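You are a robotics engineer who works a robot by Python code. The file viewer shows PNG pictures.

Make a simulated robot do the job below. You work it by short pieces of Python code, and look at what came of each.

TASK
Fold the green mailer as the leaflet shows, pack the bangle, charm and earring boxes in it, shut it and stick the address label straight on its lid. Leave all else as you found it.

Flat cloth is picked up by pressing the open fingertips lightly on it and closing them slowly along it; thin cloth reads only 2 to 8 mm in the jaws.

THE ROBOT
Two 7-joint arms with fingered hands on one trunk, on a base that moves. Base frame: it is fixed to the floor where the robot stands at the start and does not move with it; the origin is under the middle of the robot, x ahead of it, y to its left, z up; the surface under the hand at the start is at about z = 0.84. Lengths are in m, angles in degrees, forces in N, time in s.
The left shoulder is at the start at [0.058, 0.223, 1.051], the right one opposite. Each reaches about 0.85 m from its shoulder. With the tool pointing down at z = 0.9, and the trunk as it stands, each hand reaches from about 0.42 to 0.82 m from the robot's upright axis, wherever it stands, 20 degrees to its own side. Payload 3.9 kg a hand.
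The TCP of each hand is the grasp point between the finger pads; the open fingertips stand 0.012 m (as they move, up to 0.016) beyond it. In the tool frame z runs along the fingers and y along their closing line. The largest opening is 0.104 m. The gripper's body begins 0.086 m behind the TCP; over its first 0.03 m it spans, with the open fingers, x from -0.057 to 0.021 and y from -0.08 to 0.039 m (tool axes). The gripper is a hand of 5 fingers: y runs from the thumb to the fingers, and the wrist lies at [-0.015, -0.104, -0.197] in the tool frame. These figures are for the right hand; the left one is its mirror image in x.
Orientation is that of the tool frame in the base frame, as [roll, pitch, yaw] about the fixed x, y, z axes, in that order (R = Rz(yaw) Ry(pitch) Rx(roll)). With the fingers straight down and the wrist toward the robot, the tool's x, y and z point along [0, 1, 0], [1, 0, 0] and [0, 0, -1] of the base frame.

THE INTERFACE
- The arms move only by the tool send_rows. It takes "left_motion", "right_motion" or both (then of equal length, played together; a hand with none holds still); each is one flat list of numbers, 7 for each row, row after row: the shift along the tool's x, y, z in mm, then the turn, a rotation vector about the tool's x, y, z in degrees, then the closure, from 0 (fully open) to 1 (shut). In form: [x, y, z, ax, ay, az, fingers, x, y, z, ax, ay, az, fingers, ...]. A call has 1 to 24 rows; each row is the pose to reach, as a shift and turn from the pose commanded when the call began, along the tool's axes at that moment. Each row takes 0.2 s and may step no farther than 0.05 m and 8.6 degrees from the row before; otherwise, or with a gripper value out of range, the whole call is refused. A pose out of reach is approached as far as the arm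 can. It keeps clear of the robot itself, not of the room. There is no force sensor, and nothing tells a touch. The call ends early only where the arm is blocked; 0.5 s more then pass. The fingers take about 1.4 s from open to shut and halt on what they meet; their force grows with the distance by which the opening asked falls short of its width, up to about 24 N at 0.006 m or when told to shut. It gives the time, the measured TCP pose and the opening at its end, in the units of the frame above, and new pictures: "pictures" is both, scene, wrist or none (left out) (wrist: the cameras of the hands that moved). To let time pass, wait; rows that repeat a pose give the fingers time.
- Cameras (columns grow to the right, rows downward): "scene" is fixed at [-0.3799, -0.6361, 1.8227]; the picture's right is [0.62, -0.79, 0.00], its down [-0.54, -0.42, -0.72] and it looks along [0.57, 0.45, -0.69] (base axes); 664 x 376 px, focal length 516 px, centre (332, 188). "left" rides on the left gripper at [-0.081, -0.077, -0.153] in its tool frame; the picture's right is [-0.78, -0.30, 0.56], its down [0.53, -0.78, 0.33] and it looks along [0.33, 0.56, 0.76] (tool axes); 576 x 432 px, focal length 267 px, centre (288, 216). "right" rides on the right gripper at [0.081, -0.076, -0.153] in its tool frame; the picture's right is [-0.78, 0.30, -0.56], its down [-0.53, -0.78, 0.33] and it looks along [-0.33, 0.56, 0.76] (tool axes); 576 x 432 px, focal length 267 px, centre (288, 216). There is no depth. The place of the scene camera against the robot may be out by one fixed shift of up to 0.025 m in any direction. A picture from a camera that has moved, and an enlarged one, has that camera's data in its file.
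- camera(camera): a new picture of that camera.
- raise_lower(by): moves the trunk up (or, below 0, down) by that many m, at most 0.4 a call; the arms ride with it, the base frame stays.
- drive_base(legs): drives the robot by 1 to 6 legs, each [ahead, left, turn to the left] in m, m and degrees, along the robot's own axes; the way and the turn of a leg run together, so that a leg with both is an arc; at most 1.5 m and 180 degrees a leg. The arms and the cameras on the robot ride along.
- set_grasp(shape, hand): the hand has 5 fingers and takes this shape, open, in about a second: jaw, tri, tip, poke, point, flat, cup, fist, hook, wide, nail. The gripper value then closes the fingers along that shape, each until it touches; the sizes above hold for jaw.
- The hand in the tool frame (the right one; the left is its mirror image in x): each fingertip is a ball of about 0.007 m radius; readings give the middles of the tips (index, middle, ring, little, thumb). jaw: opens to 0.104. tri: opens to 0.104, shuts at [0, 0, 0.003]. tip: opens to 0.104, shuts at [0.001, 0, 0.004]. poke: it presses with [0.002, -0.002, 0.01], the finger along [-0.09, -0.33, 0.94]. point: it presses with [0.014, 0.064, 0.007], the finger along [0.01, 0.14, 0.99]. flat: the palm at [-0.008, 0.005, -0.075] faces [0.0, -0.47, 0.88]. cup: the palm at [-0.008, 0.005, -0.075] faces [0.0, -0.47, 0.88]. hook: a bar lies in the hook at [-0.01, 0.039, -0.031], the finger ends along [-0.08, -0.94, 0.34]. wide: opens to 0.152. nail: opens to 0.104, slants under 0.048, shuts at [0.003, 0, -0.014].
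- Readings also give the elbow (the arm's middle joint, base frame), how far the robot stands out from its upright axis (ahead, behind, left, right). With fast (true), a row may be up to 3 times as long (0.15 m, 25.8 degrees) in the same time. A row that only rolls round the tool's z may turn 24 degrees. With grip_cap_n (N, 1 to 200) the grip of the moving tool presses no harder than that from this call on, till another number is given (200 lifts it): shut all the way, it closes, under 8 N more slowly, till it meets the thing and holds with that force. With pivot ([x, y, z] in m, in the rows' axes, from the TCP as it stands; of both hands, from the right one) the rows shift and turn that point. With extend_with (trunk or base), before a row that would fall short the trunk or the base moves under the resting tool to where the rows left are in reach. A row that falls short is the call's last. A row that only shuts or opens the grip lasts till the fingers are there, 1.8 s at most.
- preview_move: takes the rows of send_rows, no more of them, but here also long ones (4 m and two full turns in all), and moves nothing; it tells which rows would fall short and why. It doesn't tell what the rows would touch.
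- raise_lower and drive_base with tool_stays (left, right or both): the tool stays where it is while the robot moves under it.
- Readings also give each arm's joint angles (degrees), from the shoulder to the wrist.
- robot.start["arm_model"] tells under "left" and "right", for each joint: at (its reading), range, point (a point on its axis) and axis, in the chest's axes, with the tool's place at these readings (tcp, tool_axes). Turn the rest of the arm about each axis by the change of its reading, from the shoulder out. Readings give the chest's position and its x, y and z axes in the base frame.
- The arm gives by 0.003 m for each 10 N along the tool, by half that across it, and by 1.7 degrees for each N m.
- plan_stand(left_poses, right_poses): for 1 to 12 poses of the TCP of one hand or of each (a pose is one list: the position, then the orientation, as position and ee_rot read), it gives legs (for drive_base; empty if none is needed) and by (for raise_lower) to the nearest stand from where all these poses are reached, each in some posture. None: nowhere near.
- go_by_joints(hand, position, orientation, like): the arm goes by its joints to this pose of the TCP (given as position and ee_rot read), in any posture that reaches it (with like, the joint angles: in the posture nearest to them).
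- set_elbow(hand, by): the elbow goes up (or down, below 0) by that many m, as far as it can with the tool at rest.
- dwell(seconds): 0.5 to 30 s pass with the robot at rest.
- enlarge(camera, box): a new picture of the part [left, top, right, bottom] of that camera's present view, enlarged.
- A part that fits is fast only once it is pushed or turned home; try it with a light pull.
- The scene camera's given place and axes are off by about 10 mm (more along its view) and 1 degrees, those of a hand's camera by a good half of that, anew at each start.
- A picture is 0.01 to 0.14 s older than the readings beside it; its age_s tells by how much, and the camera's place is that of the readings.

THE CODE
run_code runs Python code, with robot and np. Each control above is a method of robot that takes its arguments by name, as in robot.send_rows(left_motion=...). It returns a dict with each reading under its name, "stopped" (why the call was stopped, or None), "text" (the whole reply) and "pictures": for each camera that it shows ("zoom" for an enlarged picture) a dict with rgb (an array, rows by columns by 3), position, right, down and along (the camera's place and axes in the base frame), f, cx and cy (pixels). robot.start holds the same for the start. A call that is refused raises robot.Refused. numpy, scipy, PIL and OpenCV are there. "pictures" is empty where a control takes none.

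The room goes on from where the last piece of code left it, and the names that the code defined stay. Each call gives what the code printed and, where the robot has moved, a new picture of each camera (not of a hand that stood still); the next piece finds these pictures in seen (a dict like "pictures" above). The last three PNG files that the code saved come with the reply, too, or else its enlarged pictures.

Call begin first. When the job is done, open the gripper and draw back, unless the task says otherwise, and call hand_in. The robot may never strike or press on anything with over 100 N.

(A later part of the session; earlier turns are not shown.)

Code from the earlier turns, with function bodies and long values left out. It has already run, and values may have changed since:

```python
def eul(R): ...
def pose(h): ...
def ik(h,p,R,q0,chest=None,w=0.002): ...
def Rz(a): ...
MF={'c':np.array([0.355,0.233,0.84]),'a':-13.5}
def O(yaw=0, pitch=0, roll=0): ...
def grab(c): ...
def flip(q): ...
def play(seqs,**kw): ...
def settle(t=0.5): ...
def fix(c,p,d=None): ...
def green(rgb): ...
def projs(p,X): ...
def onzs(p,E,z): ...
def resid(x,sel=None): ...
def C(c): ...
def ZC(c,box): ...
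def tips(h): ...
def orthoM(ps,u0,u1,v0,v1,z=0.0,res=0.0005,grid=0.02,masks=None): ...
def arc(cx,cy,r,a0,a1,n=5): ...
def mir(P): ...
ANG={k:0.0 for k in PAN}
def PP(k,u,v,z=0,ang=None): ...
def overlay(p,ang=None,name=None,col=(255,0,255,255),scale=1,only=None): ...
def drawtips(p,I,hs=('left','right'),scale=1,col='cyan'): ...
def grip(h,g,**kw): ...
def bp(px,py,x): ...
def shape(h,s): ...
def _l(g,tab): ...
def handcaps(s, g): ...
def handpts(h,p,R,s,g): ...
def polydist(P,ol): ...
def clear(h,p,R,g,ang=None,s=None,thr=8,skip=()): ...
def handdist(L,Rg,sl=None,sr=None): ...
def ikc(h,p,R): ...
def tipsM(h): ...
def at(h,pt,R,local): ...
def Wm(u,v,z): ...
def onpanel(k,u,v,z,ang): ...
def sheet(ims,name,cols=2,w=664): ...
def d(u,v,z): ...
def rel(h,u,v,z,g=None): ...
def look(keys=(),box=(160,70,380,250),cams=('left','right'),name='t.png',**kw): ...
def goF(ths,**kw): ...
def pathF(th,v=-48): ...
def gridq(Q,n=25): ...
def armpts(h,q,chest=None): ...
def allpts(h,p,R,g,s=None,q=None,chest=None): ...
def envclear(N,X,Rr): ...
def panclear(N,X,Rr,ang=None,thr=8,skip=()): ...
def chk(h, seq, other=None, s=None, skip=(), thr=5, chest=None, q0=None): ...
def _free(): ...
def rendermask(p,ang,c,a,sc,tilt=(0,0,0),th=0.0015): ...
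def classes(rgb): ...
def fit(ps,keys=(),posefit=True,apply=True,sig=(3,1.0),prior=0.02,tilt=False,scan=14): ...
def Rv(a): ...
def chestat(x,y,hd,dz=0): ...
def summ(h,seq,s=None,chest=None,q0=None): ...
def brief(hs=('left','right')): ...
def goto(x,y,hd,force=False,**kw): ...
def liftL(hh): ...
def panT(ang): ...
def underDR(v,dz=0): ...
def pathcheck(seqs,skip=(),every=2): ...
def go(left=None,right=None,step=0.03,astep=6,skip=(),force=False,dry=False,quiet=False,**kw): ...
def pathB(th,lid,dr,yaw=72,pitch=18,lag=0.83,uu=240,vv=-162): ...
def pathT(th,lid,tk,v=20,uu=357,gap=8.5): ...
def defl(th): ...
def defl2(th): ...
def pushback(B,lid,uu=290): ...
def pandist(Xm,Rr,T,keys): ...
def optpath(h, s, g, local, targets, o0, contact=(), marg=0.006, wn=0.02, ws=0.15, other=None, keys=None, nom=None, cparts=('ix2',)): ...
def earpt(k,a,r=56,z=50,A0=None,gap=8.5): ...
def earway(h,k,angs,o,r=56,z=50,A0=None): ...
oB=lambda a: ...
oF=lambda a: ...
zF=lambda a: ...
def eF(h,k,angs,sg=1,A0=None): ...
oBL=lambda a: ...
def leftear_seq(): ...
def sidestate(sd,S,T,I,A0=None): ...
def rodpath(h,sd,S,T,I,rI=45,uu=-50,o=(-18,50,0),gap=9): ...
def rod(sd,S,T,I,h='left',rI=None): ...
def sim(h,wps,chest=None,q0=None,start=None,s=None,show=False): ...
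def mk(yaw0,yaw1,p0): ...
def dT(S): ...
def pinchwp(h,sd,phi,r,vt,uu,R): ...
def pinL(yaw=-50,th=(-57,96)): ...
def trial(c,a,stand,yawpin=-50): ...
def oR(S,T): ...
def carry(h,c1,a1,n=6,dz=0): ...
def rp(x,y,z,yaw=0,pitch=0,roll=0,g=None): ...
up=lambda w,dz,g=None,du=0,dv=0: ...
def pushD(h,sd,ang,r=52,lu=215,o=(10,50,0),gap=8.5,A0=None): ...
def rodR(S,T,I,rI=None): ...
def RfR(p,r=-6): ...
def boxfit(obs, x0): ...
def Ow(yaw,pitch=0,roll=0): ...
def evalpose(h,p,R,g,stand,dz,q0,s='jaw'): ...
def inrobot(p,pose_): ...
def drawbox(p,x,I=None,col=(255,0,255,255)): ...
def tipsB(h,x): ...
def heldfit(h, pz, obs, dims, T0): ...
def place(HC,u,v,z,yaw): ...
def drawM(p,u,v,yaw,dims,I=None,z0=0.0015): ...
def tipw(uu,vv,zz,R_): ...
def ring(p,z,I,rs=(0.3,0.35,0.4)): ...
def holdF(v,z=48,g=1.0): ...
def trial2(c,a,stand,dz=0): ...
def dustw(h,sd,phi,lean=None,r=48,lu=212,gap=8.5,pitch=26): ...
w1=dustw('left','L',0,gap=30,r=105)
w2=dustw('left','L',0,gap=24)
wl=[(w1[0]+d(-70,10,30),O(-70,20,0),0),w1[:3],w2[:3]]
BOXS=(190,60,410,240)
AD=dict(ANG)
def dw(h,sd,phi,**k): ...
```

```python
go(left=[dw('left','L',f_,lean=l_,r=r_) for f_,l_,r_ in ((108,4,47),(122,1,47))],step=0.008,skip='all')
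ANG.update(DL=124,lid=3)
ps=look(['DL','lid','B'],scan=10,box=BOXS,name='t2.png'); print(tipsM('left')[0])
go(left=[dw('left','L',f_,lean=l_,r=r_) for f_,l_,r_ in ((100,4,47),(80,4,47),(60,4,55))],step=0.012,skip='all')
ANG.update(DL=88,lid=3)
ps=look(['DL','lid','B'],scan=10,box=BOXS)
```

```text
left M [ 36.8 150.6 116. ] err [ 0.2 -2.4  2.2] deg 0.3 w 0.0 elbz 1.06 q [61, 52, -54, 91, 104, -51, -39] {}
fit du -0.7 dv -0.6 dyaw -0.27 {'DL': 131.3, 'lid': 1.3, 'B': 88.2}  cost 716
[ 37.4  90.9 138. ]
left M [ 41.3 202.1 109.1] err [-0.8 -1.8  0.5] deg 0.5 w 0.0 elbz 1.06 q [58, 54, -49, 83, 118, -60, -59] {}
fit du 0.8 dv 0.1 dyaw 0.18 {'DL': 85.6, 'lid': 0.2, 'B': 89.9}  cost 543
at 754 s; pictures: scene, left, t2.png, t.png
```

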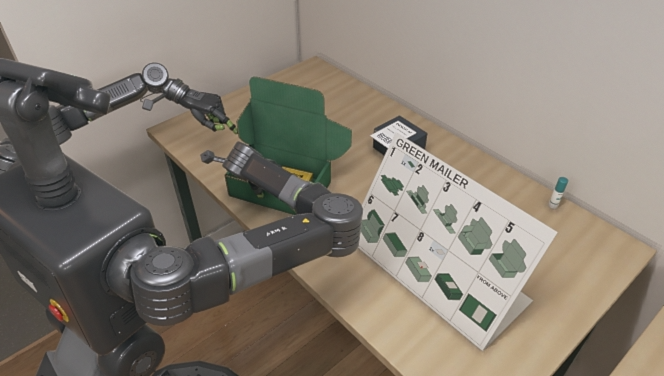

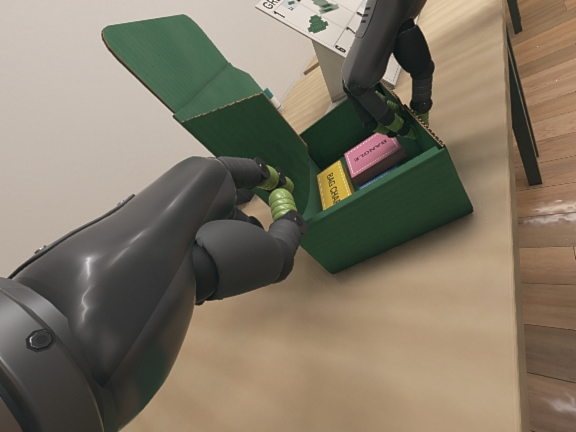

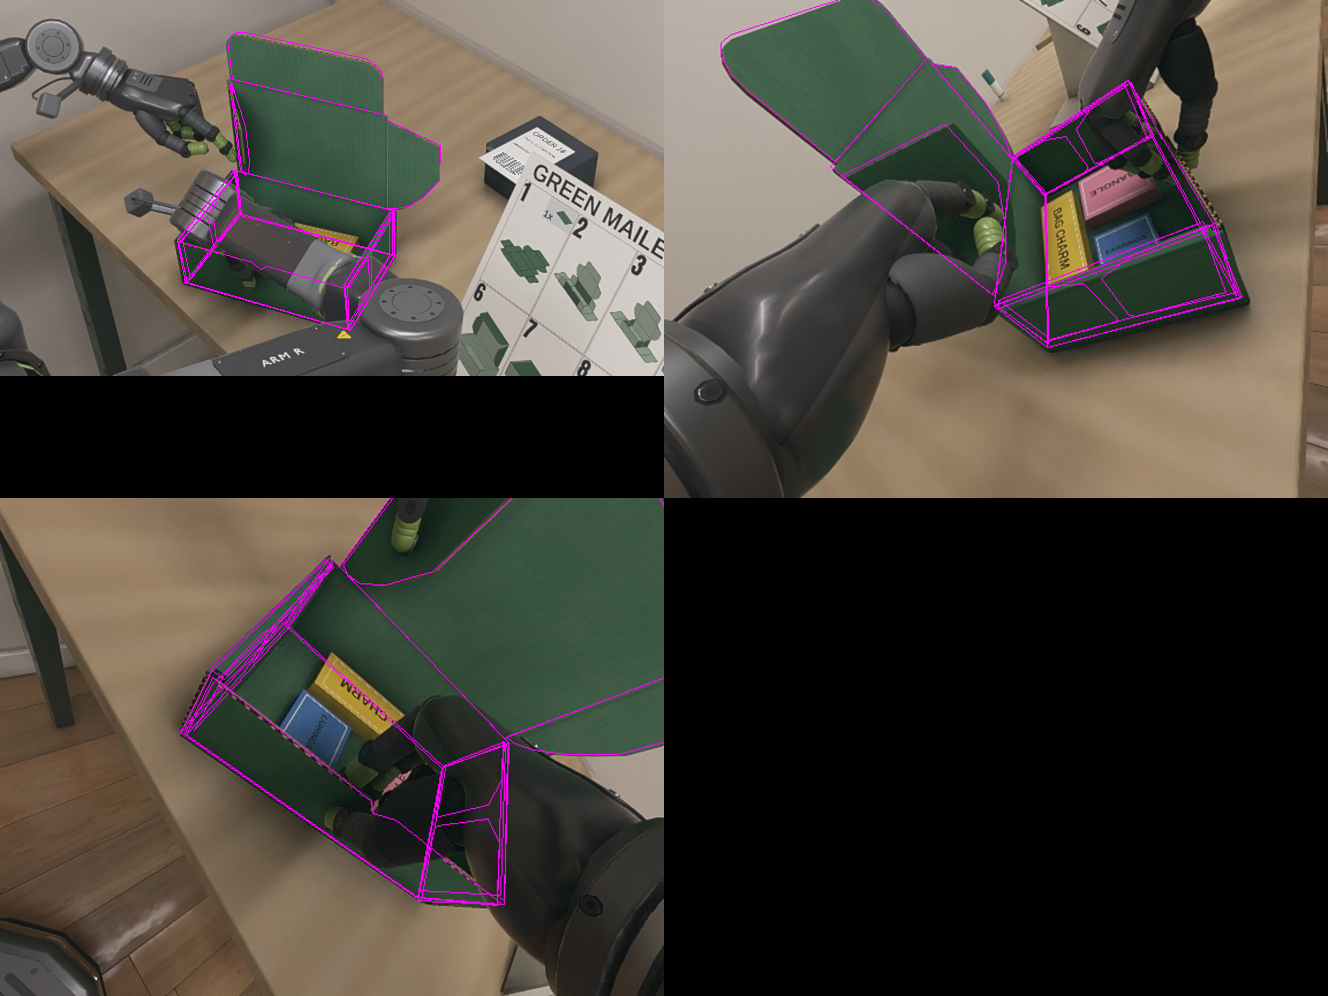

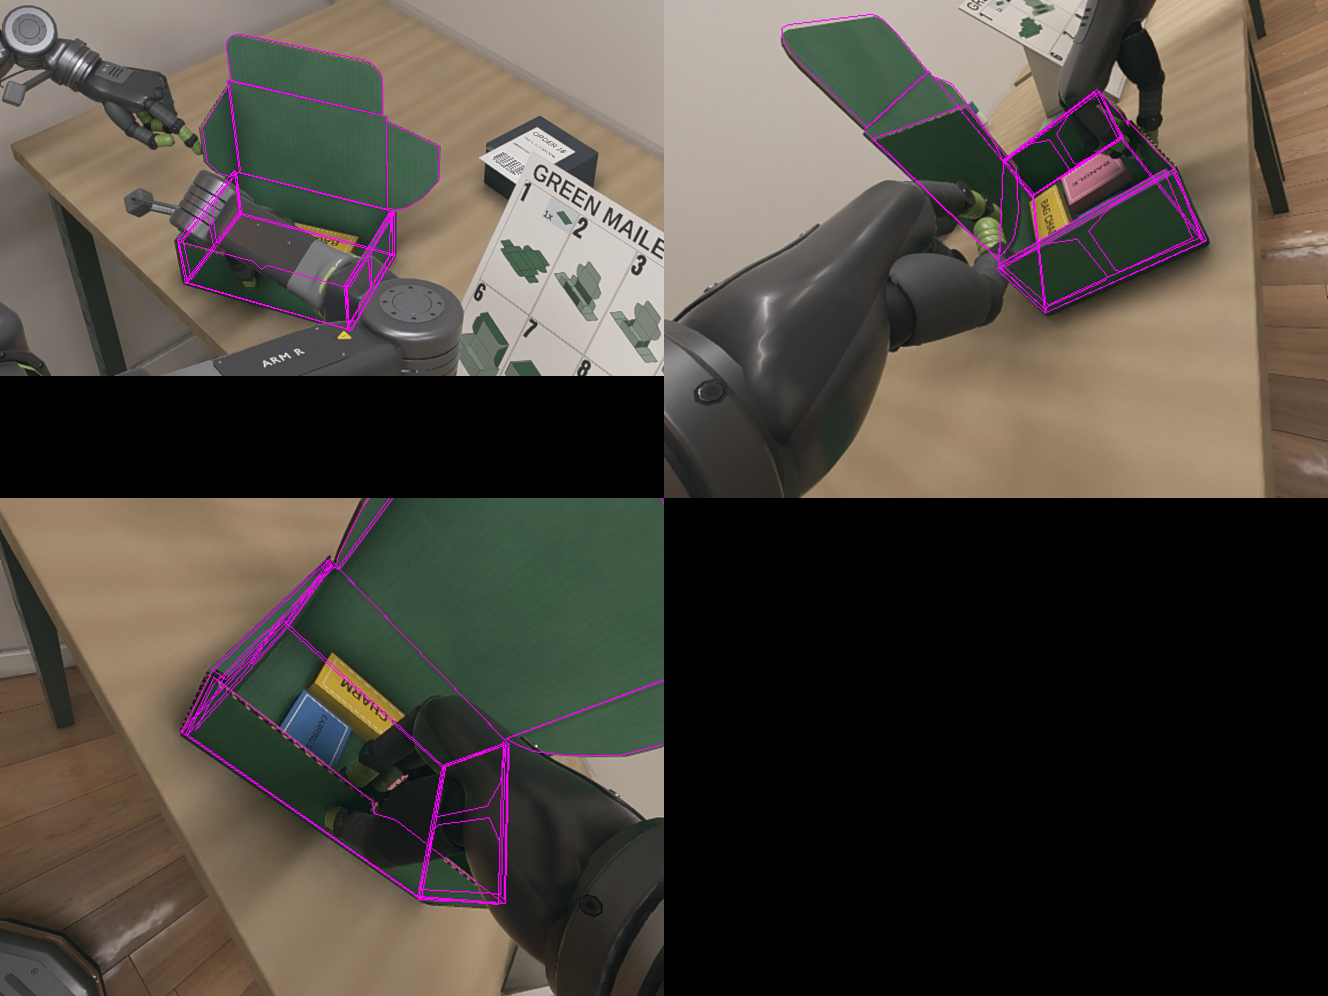

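```python
go(left=[dw('left','L',f_,lean=l_,r=r_) for f_,l_,r_ in ((80,3,48),(100,3,47),(115,1,47),(130,-1,47))],step=0.01,skip='all')
ANG.update(DL=138,lid=0)
ps=look(['DL','lid','B'],scan=6,box=BOXS,name='t2.png'); print(tipsM('left')[0])
go(left=[dw('left','L',f_,lean=l_,r=r_) for f_,l_,r_ in ((105,3,47),(85,3,47),(65,3,60))]+[(Wm(-40,230,170),O(-55,12,0),0)],step=0.015,skip='all')
ANG.update(DL=92,lid=0)
ps=look(['DL','lid','B'],scan=10,box=BOXS)
```

```text
left M [ 40.  146.3 117.3] err [-0.5 -0.8  1.8] deg 0.3 w 0.0 elbz 1.07 q [64, 51, -57, 90, 103, -50, -38] {}
fit du -0.1 dv -0.4 dyaw -0.30 {'DL': 137.2, 'lid': -0.6, 'B': 88.5}  cost 720
[ 39.8  87.6 138.8]
left M [-41.  227.9 172.7] err [-1.  -2.1  2.7] deg 0.2 w 0.0 elbz 1.12 q [66, 72, -54, 121, 83, -54, 7] {}
fit du 1.0 dv 0.1 dyaw 0.05 {'DL': 92.0, 'lid': 6.0, 'B': 86.6}  cost 550
at 760 s; pictures: scene, left, t2.png, t.png
```

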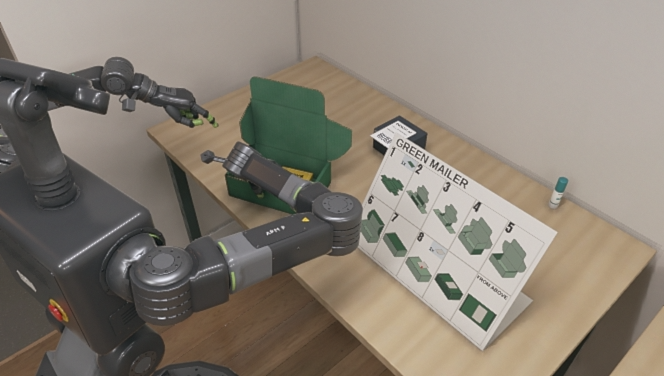

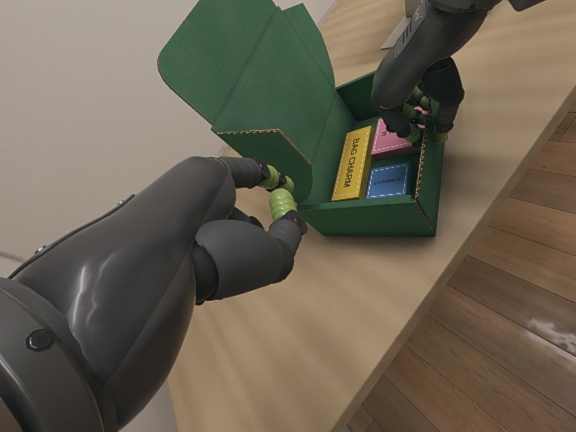

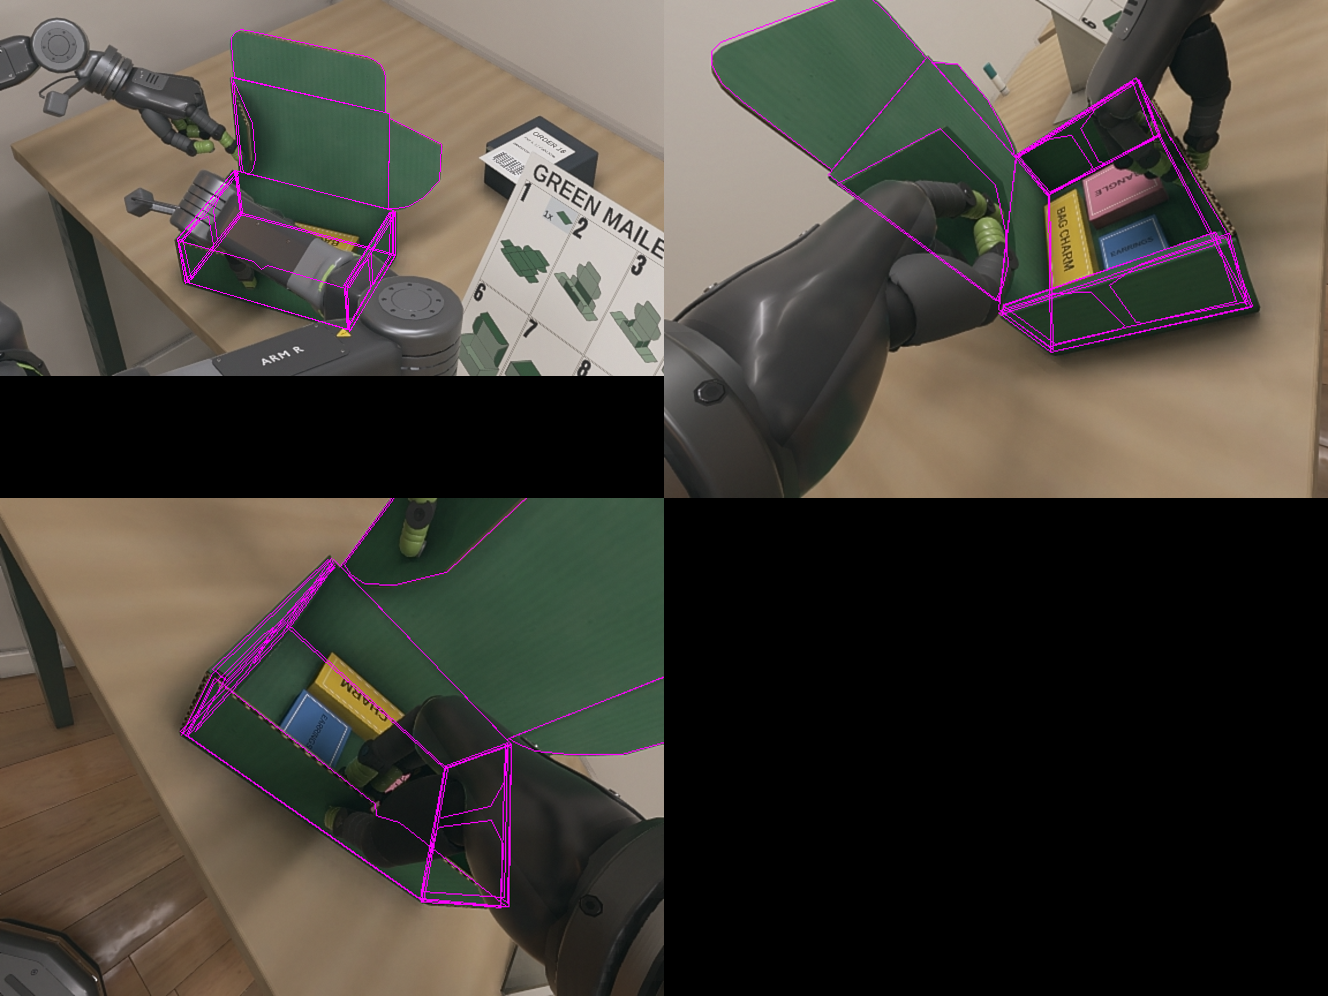

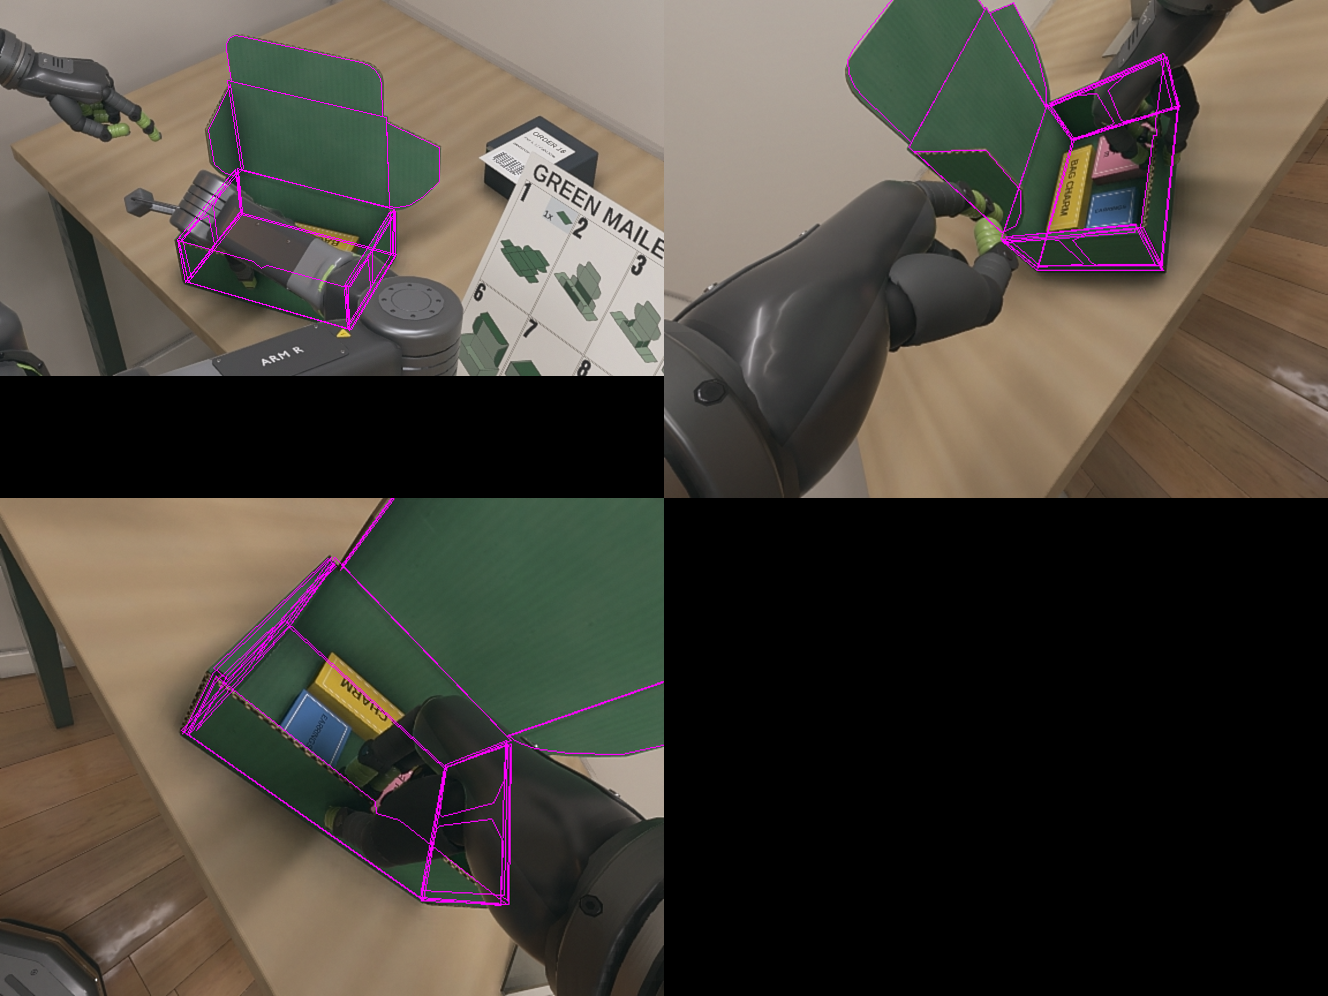

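```python
ANG.update(B=88,lid=3,DL=92,DR=-4)
def tuckQ(lean,tau,lead,r=22,v=42,g=1.0,A0=None):
    A=dict(A0 or ANG); A['lid']=lean+(90-A['B']); A['tuck']=tau
    pt=onpanel('tuck',306+r,v,0,A); R=O(0,lean+tau+lead,0)
    return at('left',pt,R,(0,0,3.5)),R,g,A
QS=((0,0,0),(-5,15,8),(-12,35,14),(-20,55,17),(-26,75,18),(-30,92,18))
def holdR(g=1.0,z=45): return (Wm(-44,-117,z),O(90,0,-14),g)
def evalseq(h,seq,s,q0,ch,oth):
    q=ik(h,seq[0][1],seq[0][2],q0,ch)[0]
    for lab,p,R,g,A in seq:
        q,e=ik(h,p,R,q,ch); Pp=allpts(h,p,R,g,s,q,ch)
        dd=np.linalg.norm(Pp[1][:,None]-oth[1],axis=-1)-Pp[2][:,None]-oth[2]; i,j=np.unravel_index(dd.argmin(),dd.shape)
        print(lab,panclear(*Pp,A,thr=8),{k:v for k,v in envclear(*Pp).items() if v[0]<(25 if k=='table' else 90)},'oth',round(dd[i,j]*1000),Pp[0][i],oth[0][j],np.round(q).astype(int).tolist(),'ERR %d'%e if e>1 else '')
    return q
MFk=dict(MF)
def trial3(c,a,stand,dz=0):
    MF['c']=np.array([*c,0.8432]); MF['a']=a; ch=chestat(*stand,dz); print('---',c,a,stand,dz)
    P=holdF(-15); qL=sim('left',[up(P,150),P],chest=ch,s='jaw'); oth=allpts('left',*P,'jaw',qL,ch)
    seq=[('pre',)+dustw('right','R',0,gap=30,r=105),('in',)+dustw('right','R',0,gap=20)]+[(str(f_),)+dustw('right','R',f_) for f_ in (30,90,135)]
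    qR=evalseq('right',seq,'point',[70,38,-49,45,120,-79,-80],ch,oth)
    A1=dict(ANG,DR=92); P=holdR(); qR=evalseq('right',[('holdR',)+P+(A1,)],'jaw',qR,ch,allpts('left',*up(holdF(60),250),'jaw')); oth=allpts('right',*P,'jaw',qR,ch)
    evalseq('left',[(str(s_),)+tuckQ(*s_,A0=A1) for s_ in QS],'jaw',qL,ch,oth)
    MF.update(MFk)
trial3((0.36,0.22),-26,(-0.20,0.22,-8))
```

```text
--- (0.36, 0.22) -26 (-0.2, 0.22, -8) 0
err 0 margin 22 j6min 61 dq 13 {'wall': 17} [67, 39, -74, 114, 42, -75, 55]
pre {} {'leaf': (34, 'f41')} oth 230 ix2 ix0 [63, 43, -49, 64, 119, -68, -69] 
in {} {'leaf': (56, 'heel')} oth 182 ix2 ix0 [64, 39, -52, 66, 116, -62, -64] 
30 {'DR': ('ix2', 0, 'out')} {} oth 150 ix2 ix0 [60, 46, -54, 84, 111, -53, -52] 
90 {'DR': ('ix2', 0, 'out')} {} oth 106 ix2 ix0 [62, 46, -58, 96, 94, -45, -28] 
135 {'DR': ('ix2', 0, 'out')} {} oth 94 ix2 ix0 [66, 40, -61, 94, 83, -46, -15] 
holdR {'eFR': ('th2', -5, 'out'), 'eBR': ('f42', 6, 'in'), 'SR': ('th2', -7, 'out'), 'TR': ('f42', -2, 'in'), 'IR': ('ix2', -6, 'out')} {} oth 199 palm ix2 [67, 32, -73, 105, 60, -60, -6] 
(0, 0, 0) {'tuck': ('th2', -4, 'in')} {} oth 181 th2 palm [91, 20, -61, 67, 61, -82, 23] 
(-5, 15, 8) {'tuck': ('f42', -4, 'out')} {} oth 157 cam wrist [83, 28, -59, 85, 49, -68, 33] 
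(-12, 35, 14) {'tuck': ('f42', -6, 'out')} {} oth 125 cam wrist [71, 32, -55, 95, 27, -53, 43] 
(-20, 55, 17) {'tuck': ('f42', -7, 'out')} {} oth 107 cam wrist [60, 29, -50, 95, 4, -39, 51] 
(-26, 75, 18) {'tuck': ('f41', -7, 'out')} {} oth 62 cam palm [44, 18, -33, 90, -20, -19, 52] 
(-30, 92, 18) {'tuck': ('f41', -7, 'out')} {} oth 24 cam palm [35, 1, -13, 81, -27, 6, 37]
at 760 s; pictures: none, as the robot has not moved
```

```python
def closew(lean,tau,r=None,pitch=None,g=None,v=0,A0=None,gap=9.5):
    A=dict(A0 or ANG); A['lid']=lean+(90-A['B']); A['tuck']=tau
    r=np.interp(lean,[0,66],[54,44]) if r is None else r
    pitch=np.interp(lean,[0,30,66],[8,8,20]) if pitch is None else pitch
    g=0.0 if g is None else g
    pt=onpanel('tuck',306+r,v,-gap,A); R=O(0,pitch,0)
    return at('left',pt,R,(0,-(59.5-52*g),2)),R,g,A
CS=((0,55),(8,68),(18,82),(30,94),(42,103),(52,107),(60,108),(66,108),(71,106))
def stopR(du=0,dv=0,dz=0):
    R=O(92,8,10); return (at('right',(88+du,-28+dv,35+dz),R,(-14,63,0)),R,0.0)
def trial4(c,a,stand,dz=0,full=True):
    MF['c']=np.array([*c,0.8432]); MF['a']=a; ch=chestat(*stand,dz); print('---',c,a,stand,dz)
    P=holdF(-15); qL=evalseq('left',[('up',)+up(P,120)+(ANG,),('holdF',)+P+(ANG,)],'jaw',[75,30,-80,100,45,-70,60],ch,allpts('right',*up(holdF(-300),250),'jaw')); oth=allpts('left',*P,'jaw',qL,ch)
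    seq=[('pre',)+dustw('right','R',0,gap=28,r=90)]+[(str(f_),)+dustw('right','R',f_) for f_ in (0,135)]
    qR=evalseq('right',seq,'point',[70,38,-49,45,120,-79,-80],ch,oth)
    A1=dict(ANG,DR=92); P=holdR(); qR=evalseq('right',[('holdR',)+P+(A1,)],'jaw',qR,ch,allpts('left',*up(holdF(60),250),'jaw')); oth=allpts('right',*P,'jaw',qR,ch)
    qL=evalseq('left',[(str(s_),)+tuckQ(*s_,v=48,A0=A1) for s_ in (QS[0],QS[3],QS[4],QS[5])],'jaw',qL,ch,oth)
    P=stopR(); qR=evalseq('right',[('stop',)+P+(A1,)],'point',qR,ch,allpts('left',*up(holdF(60),250),'jaw')); oth=allpts('right',*P,'point',qR,ch)
    evalseq('left',[(str(s_),)+closew(*s_,A0=A1) for s_ in CS],'jaw',[85,25,-60,80,55,-75,30],ch,oth)
    MF.update(MFk)
trial4((0.36,0.21),-26,(-0.21,0.17,-6))
```

```text
--- (0.36, 0.21) -26 (-0.21, 0.17, -6) 0
up {} {} oth 124 cam cam [85, 43, -73, 114, 62, -79, 50] 
holdF {'F': ('th2', -5, 'out')} {} oth 200 cam ix2 [72, 44, -79, 113, 47, -68, 53] 
pre {} {'leaf': (35, 'f42')} oth 218 ix2 ix0 [62, 41, -49, 69, 115, -62, -62] 
0 {'DR': ('ix1', -1, 'out')} {'leaf': (61, 'heel')} oth 174 ix2 ix0 [62, 39, -51, 74, 111, -58, -57] 
135 {'DR': ('ix2', 0, 'out')} {} oth 94 ix2 ix0 [64, 37, -59, 95, 76, -48, -9] 
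holdR {'eFR': ('th2', -5, 'out'), 'eBR': ('f42', 6, 'in'), 'SR': ('th2', -7, 'out'), 'TR': ('f42', -2, 'in'), 'IR': ('ix2', -6, 'out')} {} oth 199 palm ix2 [66, 27, -72, 103, 56, -63, -3] 
(0, 0, 0) {'tuck': ('th2', -3, 'in')} {} oth 185 th2 palm [95, 23, -67, 64, 69, -77, 18] 
(-20, 55, 17) {'tuck': ('f42', -7, 'out')} {} oth 113 cam wrist [60, 32, -48, 92, 11, -33, 46] 
(-26, 75, 18) {'tuck': ('f41', -7, 'out')} {} oth 65 cam palm [44, 20, -30, 87, -8, -14, 42] 
(-30, 92, 18) {'tuck': ('f41', -7, 'out')} {} oth 30 cam palm [38, 7, -17, 78, -13, 8, 31] 
stop {'B': ('th2', 1, 'out'), 'lid': ('ix0', 7, 'out')} {'leaf': (61, 'wrist')} oth 269 palm ix2 [75, 0, -46, 18, 89, -73, -66] 
(0, 55) {'tuck': ('th2', 0, 'out')} {} oth 165 th2 palm [91, 18, -59, 69, 58, -76, 24] 
(8, 68) {'tuck': ('th2', 0, 'out')} {} oth 148 ix2 palm [88, 24, -59, 80, 57, -78, 29] 
(18, 82) {'tuck': ('th2', 0, 'out')} {} oth 124 ix2 palm [83, 29, -60, 90, 55, -78, 34] 
(30, 94) {'tuck': ('th2', 0, 'out')} {} oth 102 ix2 palm [79, 33, -60, 97, 53, -77, 37] 
(42, 103) {'tuck': ('th2', 0, 'out')} {} oth 92 ix2 palm [73, 37, -61, 105, 47, -73, 41] 
(52, 107) {'tuck': ('th2', 0, 'out')} {} oth 85 ix2 ix0 [69, 40, -61, 109, 41, -68, 44] 
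(60, 108) {'tuck': ('th2', 0, 'out')} {} oth 79 ix2 ix0 [65, 41, -61, 112, 36, -65, 46] 
(66, 108) {'tuck': ('th2', 0, 'out')} {} oth 75 ix2 ix0 [62, 42, -62, 113, 32, -62, 48] 
(71, 106) {'F': ('th2', 4, 'in'), 'lid': ('th1', 6, 'in'), 'tuck': ('th2', 0, 'out')} {} oth 69 ix2 ix0 [60, 43, -62, 113, 30, -61, 49]
at 760 s; pictures: none, as the robot has not moved
```

```python
go(left=[rp(0.44,0.40,1.08,-30,10,0,0)],step=0.03)
go(right=[rel('right',0,0,6)],step=0.004,skip='all',quiet=True)
wp=carry('right',(0.352,0.205),-20,6,dz=0)
sim('right',wp); go(right=wp,step=0.012,astep=3,skip='all')
MF['c']=np.array([0.352,0.205,0.8432]); MF['a']=-16
grip('right',0.65); settle(0.5)
go(right=[rel('right',0,0,70,0.65),(Wm(-90,-200,190),O(35,10,0),0.65)],step=0.025,skip=('F',))
shape('right','point'); shape('left','jaw')
goto(-0.21,0.17,-6)
BOXS=(160,50,380,230)
ps=look(['lid','DL'],scan=4,sig=(5,1),box=BOXS); print(MF)
```

```text
left M [ -7.7 393.  236.4] err [-0.1 -2.8 -0.4] deg 0.1 w 0.0 elbz 1.17 q [67, 89, -47, 107, 104, -61, -13] {}
err 0 margin 11 j6min 76 dq 9 {} [81, -12, -91, 72, 43, -95, 100]
right M [-29.9 143.3  49. ] err [-0.6 -1.4  0.5] deg 0.4 w 0.0 elbz 1.10 q [81, -12, -90, 73, 42, -95, 99] {}
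right M [ -88.2 -200.9  190.6] err [ 1.8 -0.9  0.6] deg 0.3 w 0.0377 elbz 1.18 q [95, 39, -82, 134, 52, -85, 77] {}
base [-0.2069, 0.1668, -6.0] None
fit du 1.8 dv -0.9 dyaw -1.31 {'lid': 5.8, 'DL': 88.9}  cost 661
{'c': array([0.3535, 0.2036, 0.8432]), 'a': np.float64(-17.309980312895146)}
at 776 s; pictures: scene, right, left, t.png
```

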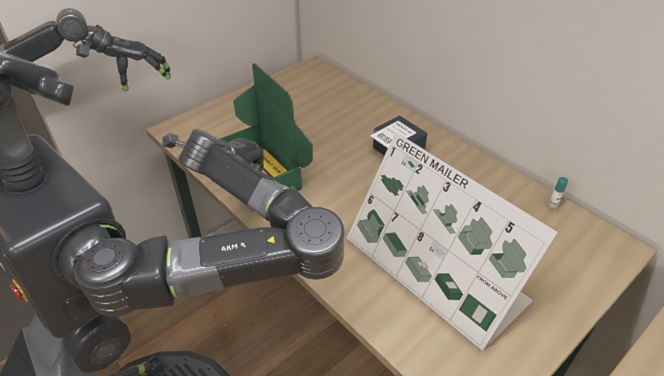

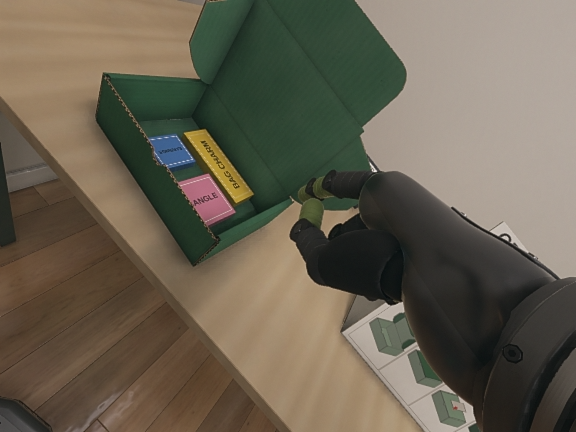

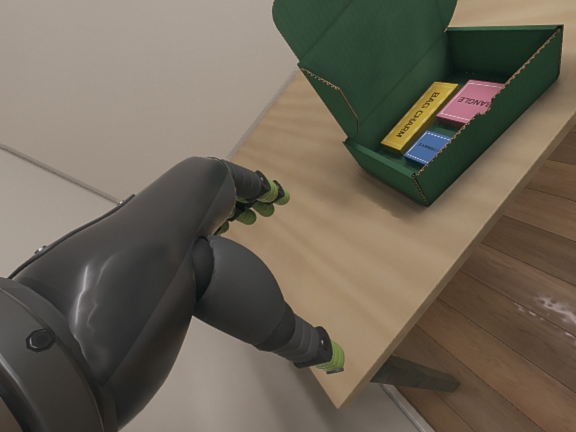

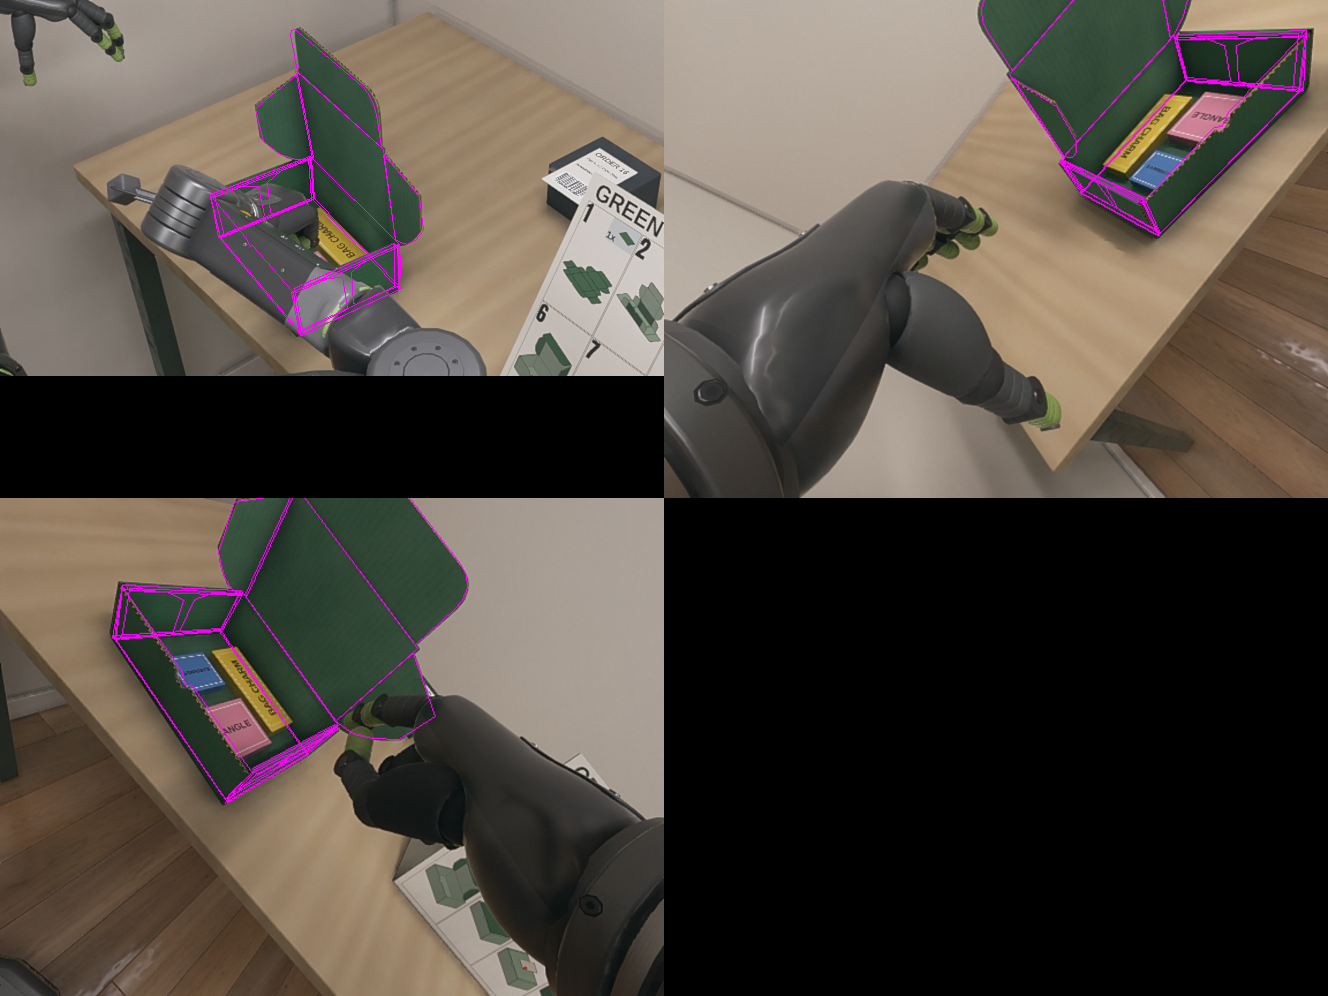

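```python
go(right=[(Wm(-110,-290,170),O(40,10,0),0)],step=0.03)
P=holdF(-15,48,0.68)
wl=[(Wm(-110,120,200),O(-15,5,0),0.68),up(P,90),up(P,45),P]
sim('left',wl); go(left=wl[:2],step=0.03); 
ps=look([],scan=0,box=BOXS,name='t2.png'); P=holdF(-15,48,0.68)
go(left=[up(P,45),P],step=0.012)
grip('left',1.0,grip_cap_n=200); settle(0.5); print(tipsM('left'))
wp=carry('left',(0.355,0.215),-33,3,dz=0)
go(left=wp,step=0.012,astep=3,skip='all')
MF['c']=np.array([0.355,0.215,0.8432]); MF['a']=-30
go(left=[rel('left',0,0,-6)],step=0.004,skip='all')
ps=look(['lid','DL','DR'],scan=4,sig=(5,1),box=BOXS); print(MF)
```

```text
right M [-110.9 -289.5  171.7] err [-0.9  0.5  1.7] deg 0.4 w 0.0 elbz 1.16 q [89, 69, -79, 140, 61, -62, 49] {}
err 0 margin 24 j6min 62 dq 8 {'wall': 65} [65, 38, -71, 115, 39, -81, 60]
left M [-75.6 -13.2 138.5] err [2.4 1.8 0.5] deg 0.1 w 0.0337 elbz 1.08 q [74, 37, -65, 116, 50, -90, 58] {}
fit du 0.5 dv 0.3 dyaw -1.16 {}  cost 867
left M [-77.5 -14.2  47.9] err [ 0.5  0.8 -0.1] deg 0.2 w 0.0337 elbz 1.04 q [64, 38, -70, 115, 39, -80, 58] {}
[[-73.  -19.   43.7]
 [-75.   -3.4  45.2]
 [-74.7  13.8  48. ]
 [-76.4  28.1  59.9]
 [-84.9 -14.8  44.8]]
left M [-80.   18.1  47.8] err [ 1.9  2.  -0.2] deg 0.4 w 0.0 elbz 1.06 q [64, 47, -69, 114, 50, -67, 39] {}
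left M [-77.3  -9.7  46.2] err [1.3 1.2 4.2] deg 0.8 w 0.0 elbz 1.06 q [64, 47, -69, 113, 49, -66, 39] {}
fit du -4.8 dv 18.2 dyaw 8.28 {'lid': 5.0, 'DL': 89.1, 'DR': -4.2}  cost 735
{'c': array([0.3599, 0.2332, 0.8432]), 'a': np.float64(-21.72279499888615)}
at 791 s; pictures: scene, right, left, t2.png, t.png
```

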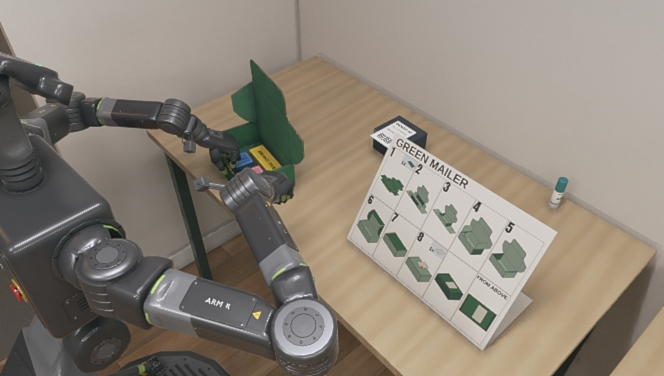

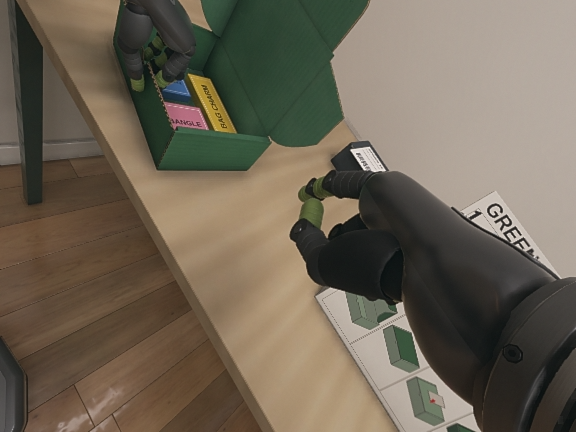

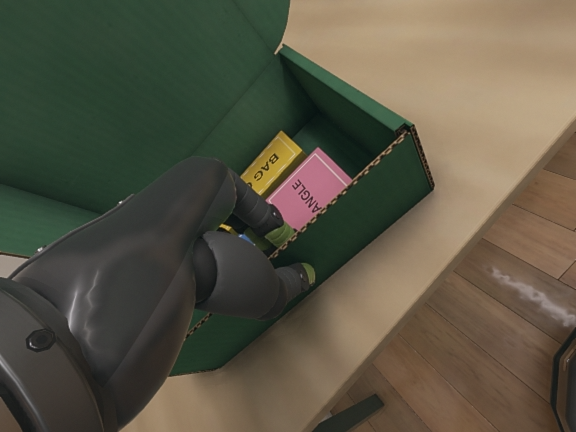

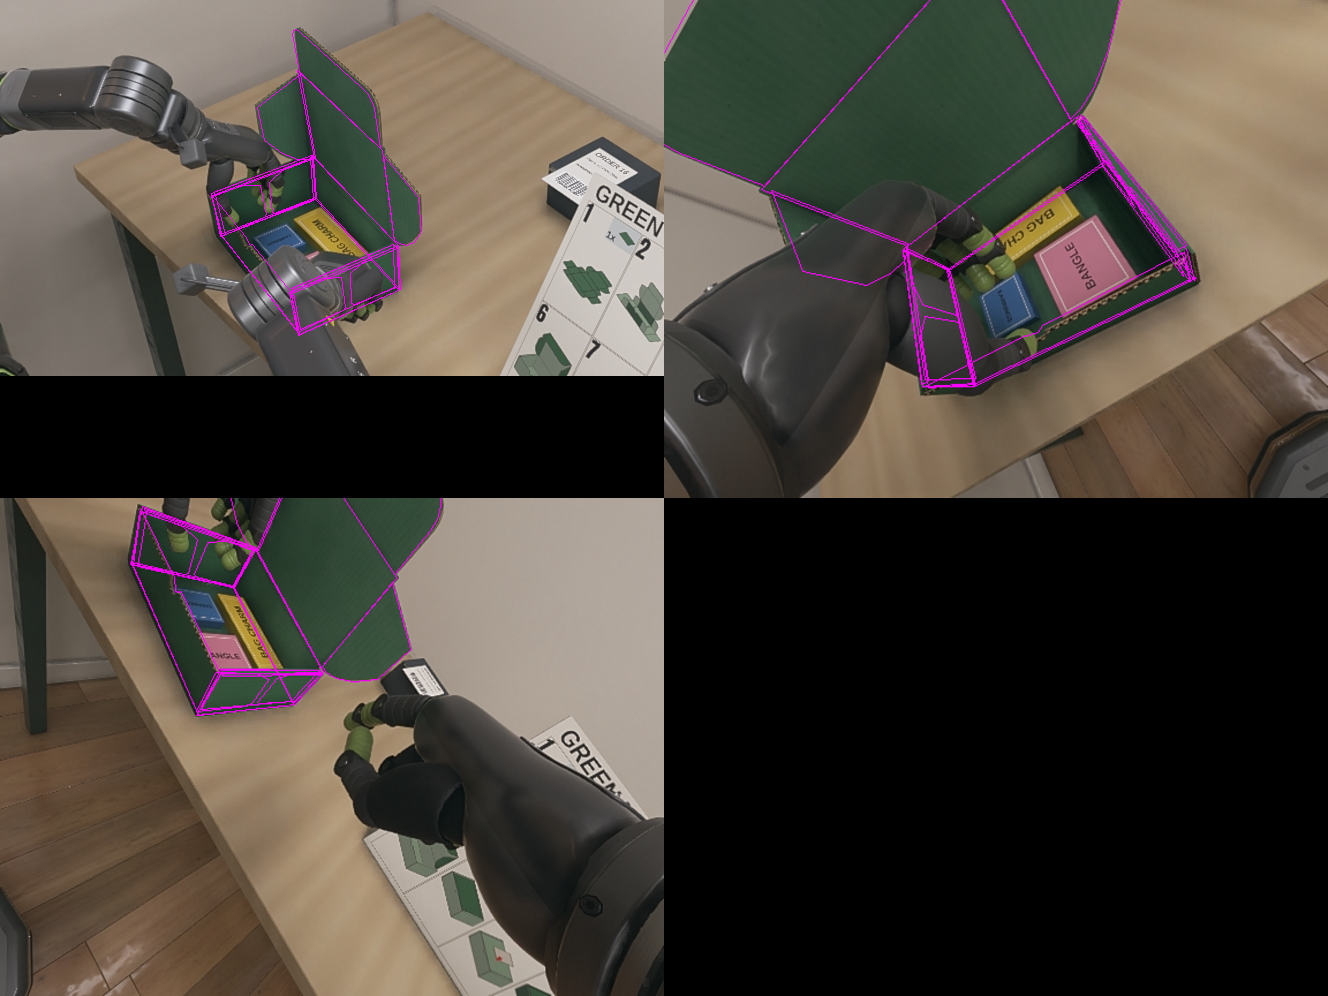

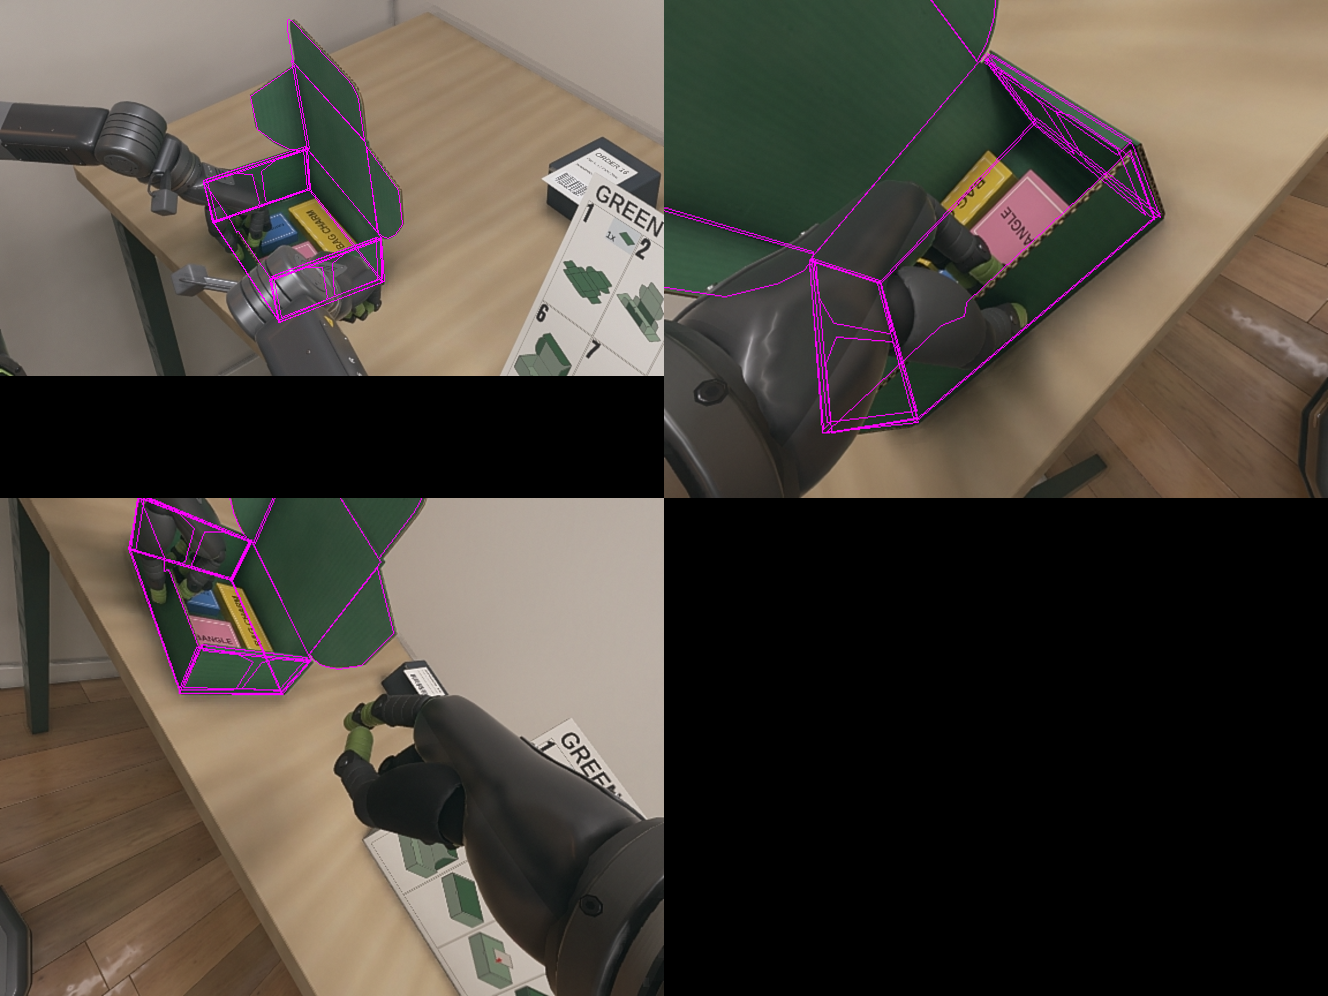

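```python
go(left=[rel('left',0,0,7)],step=0.004,skip='all',quiet=True)
wp=carry('left',(0.358,0.212),-31,3,dz=0)
go(left=wp,step=0.008,astep=2,skip='all')
MF['c']=np.array([0.358,0.212,0.8432]); MF['a']=-30
go(left=[rel('left',0,0,-7.5)],step=0.004,skip='all')
ps=look(['lid','DL','DR'],scan=4,sig=(5,1),box=BOXS); print(MF,tipsM('left'),eul(Rz(-MF['a'])@pose('left')[1]))
```

```text
left M [-72.6 -25.6  49.7] err [0.5 0.3 0.7] deg 0.3 w 0.0 elbz 1.06 q [65, 46, -69, 111, 57, -63, 27] {}
left M [-76.7 -14.5  46.1] err [0.9 2.3 4.6] deg 0.5 w 0.0 elbz 1.06 q [65, 46, -69, 111, 56, -62, 27] {}
fit du -1.3 dv 2.6 dyaw 0.33 {'lid': 4.4, 'DL': 86.2, 'DR': -3.3}  cost 687
{'c': array([0.3582, 0.2149, 0.8432]), 'a': np.float64(-29.671254663639825)} [[-72.  -24.6  41.1]
 [-70.1  -6.8  42.9]
 [-70.8  10.1  46.7]
 [-65.4  24.5  59.3]
 [-83.  -15.7  43.4]] [179.5      0.      77.5713]
at 795 s; pictures: scene, left, t.png
```

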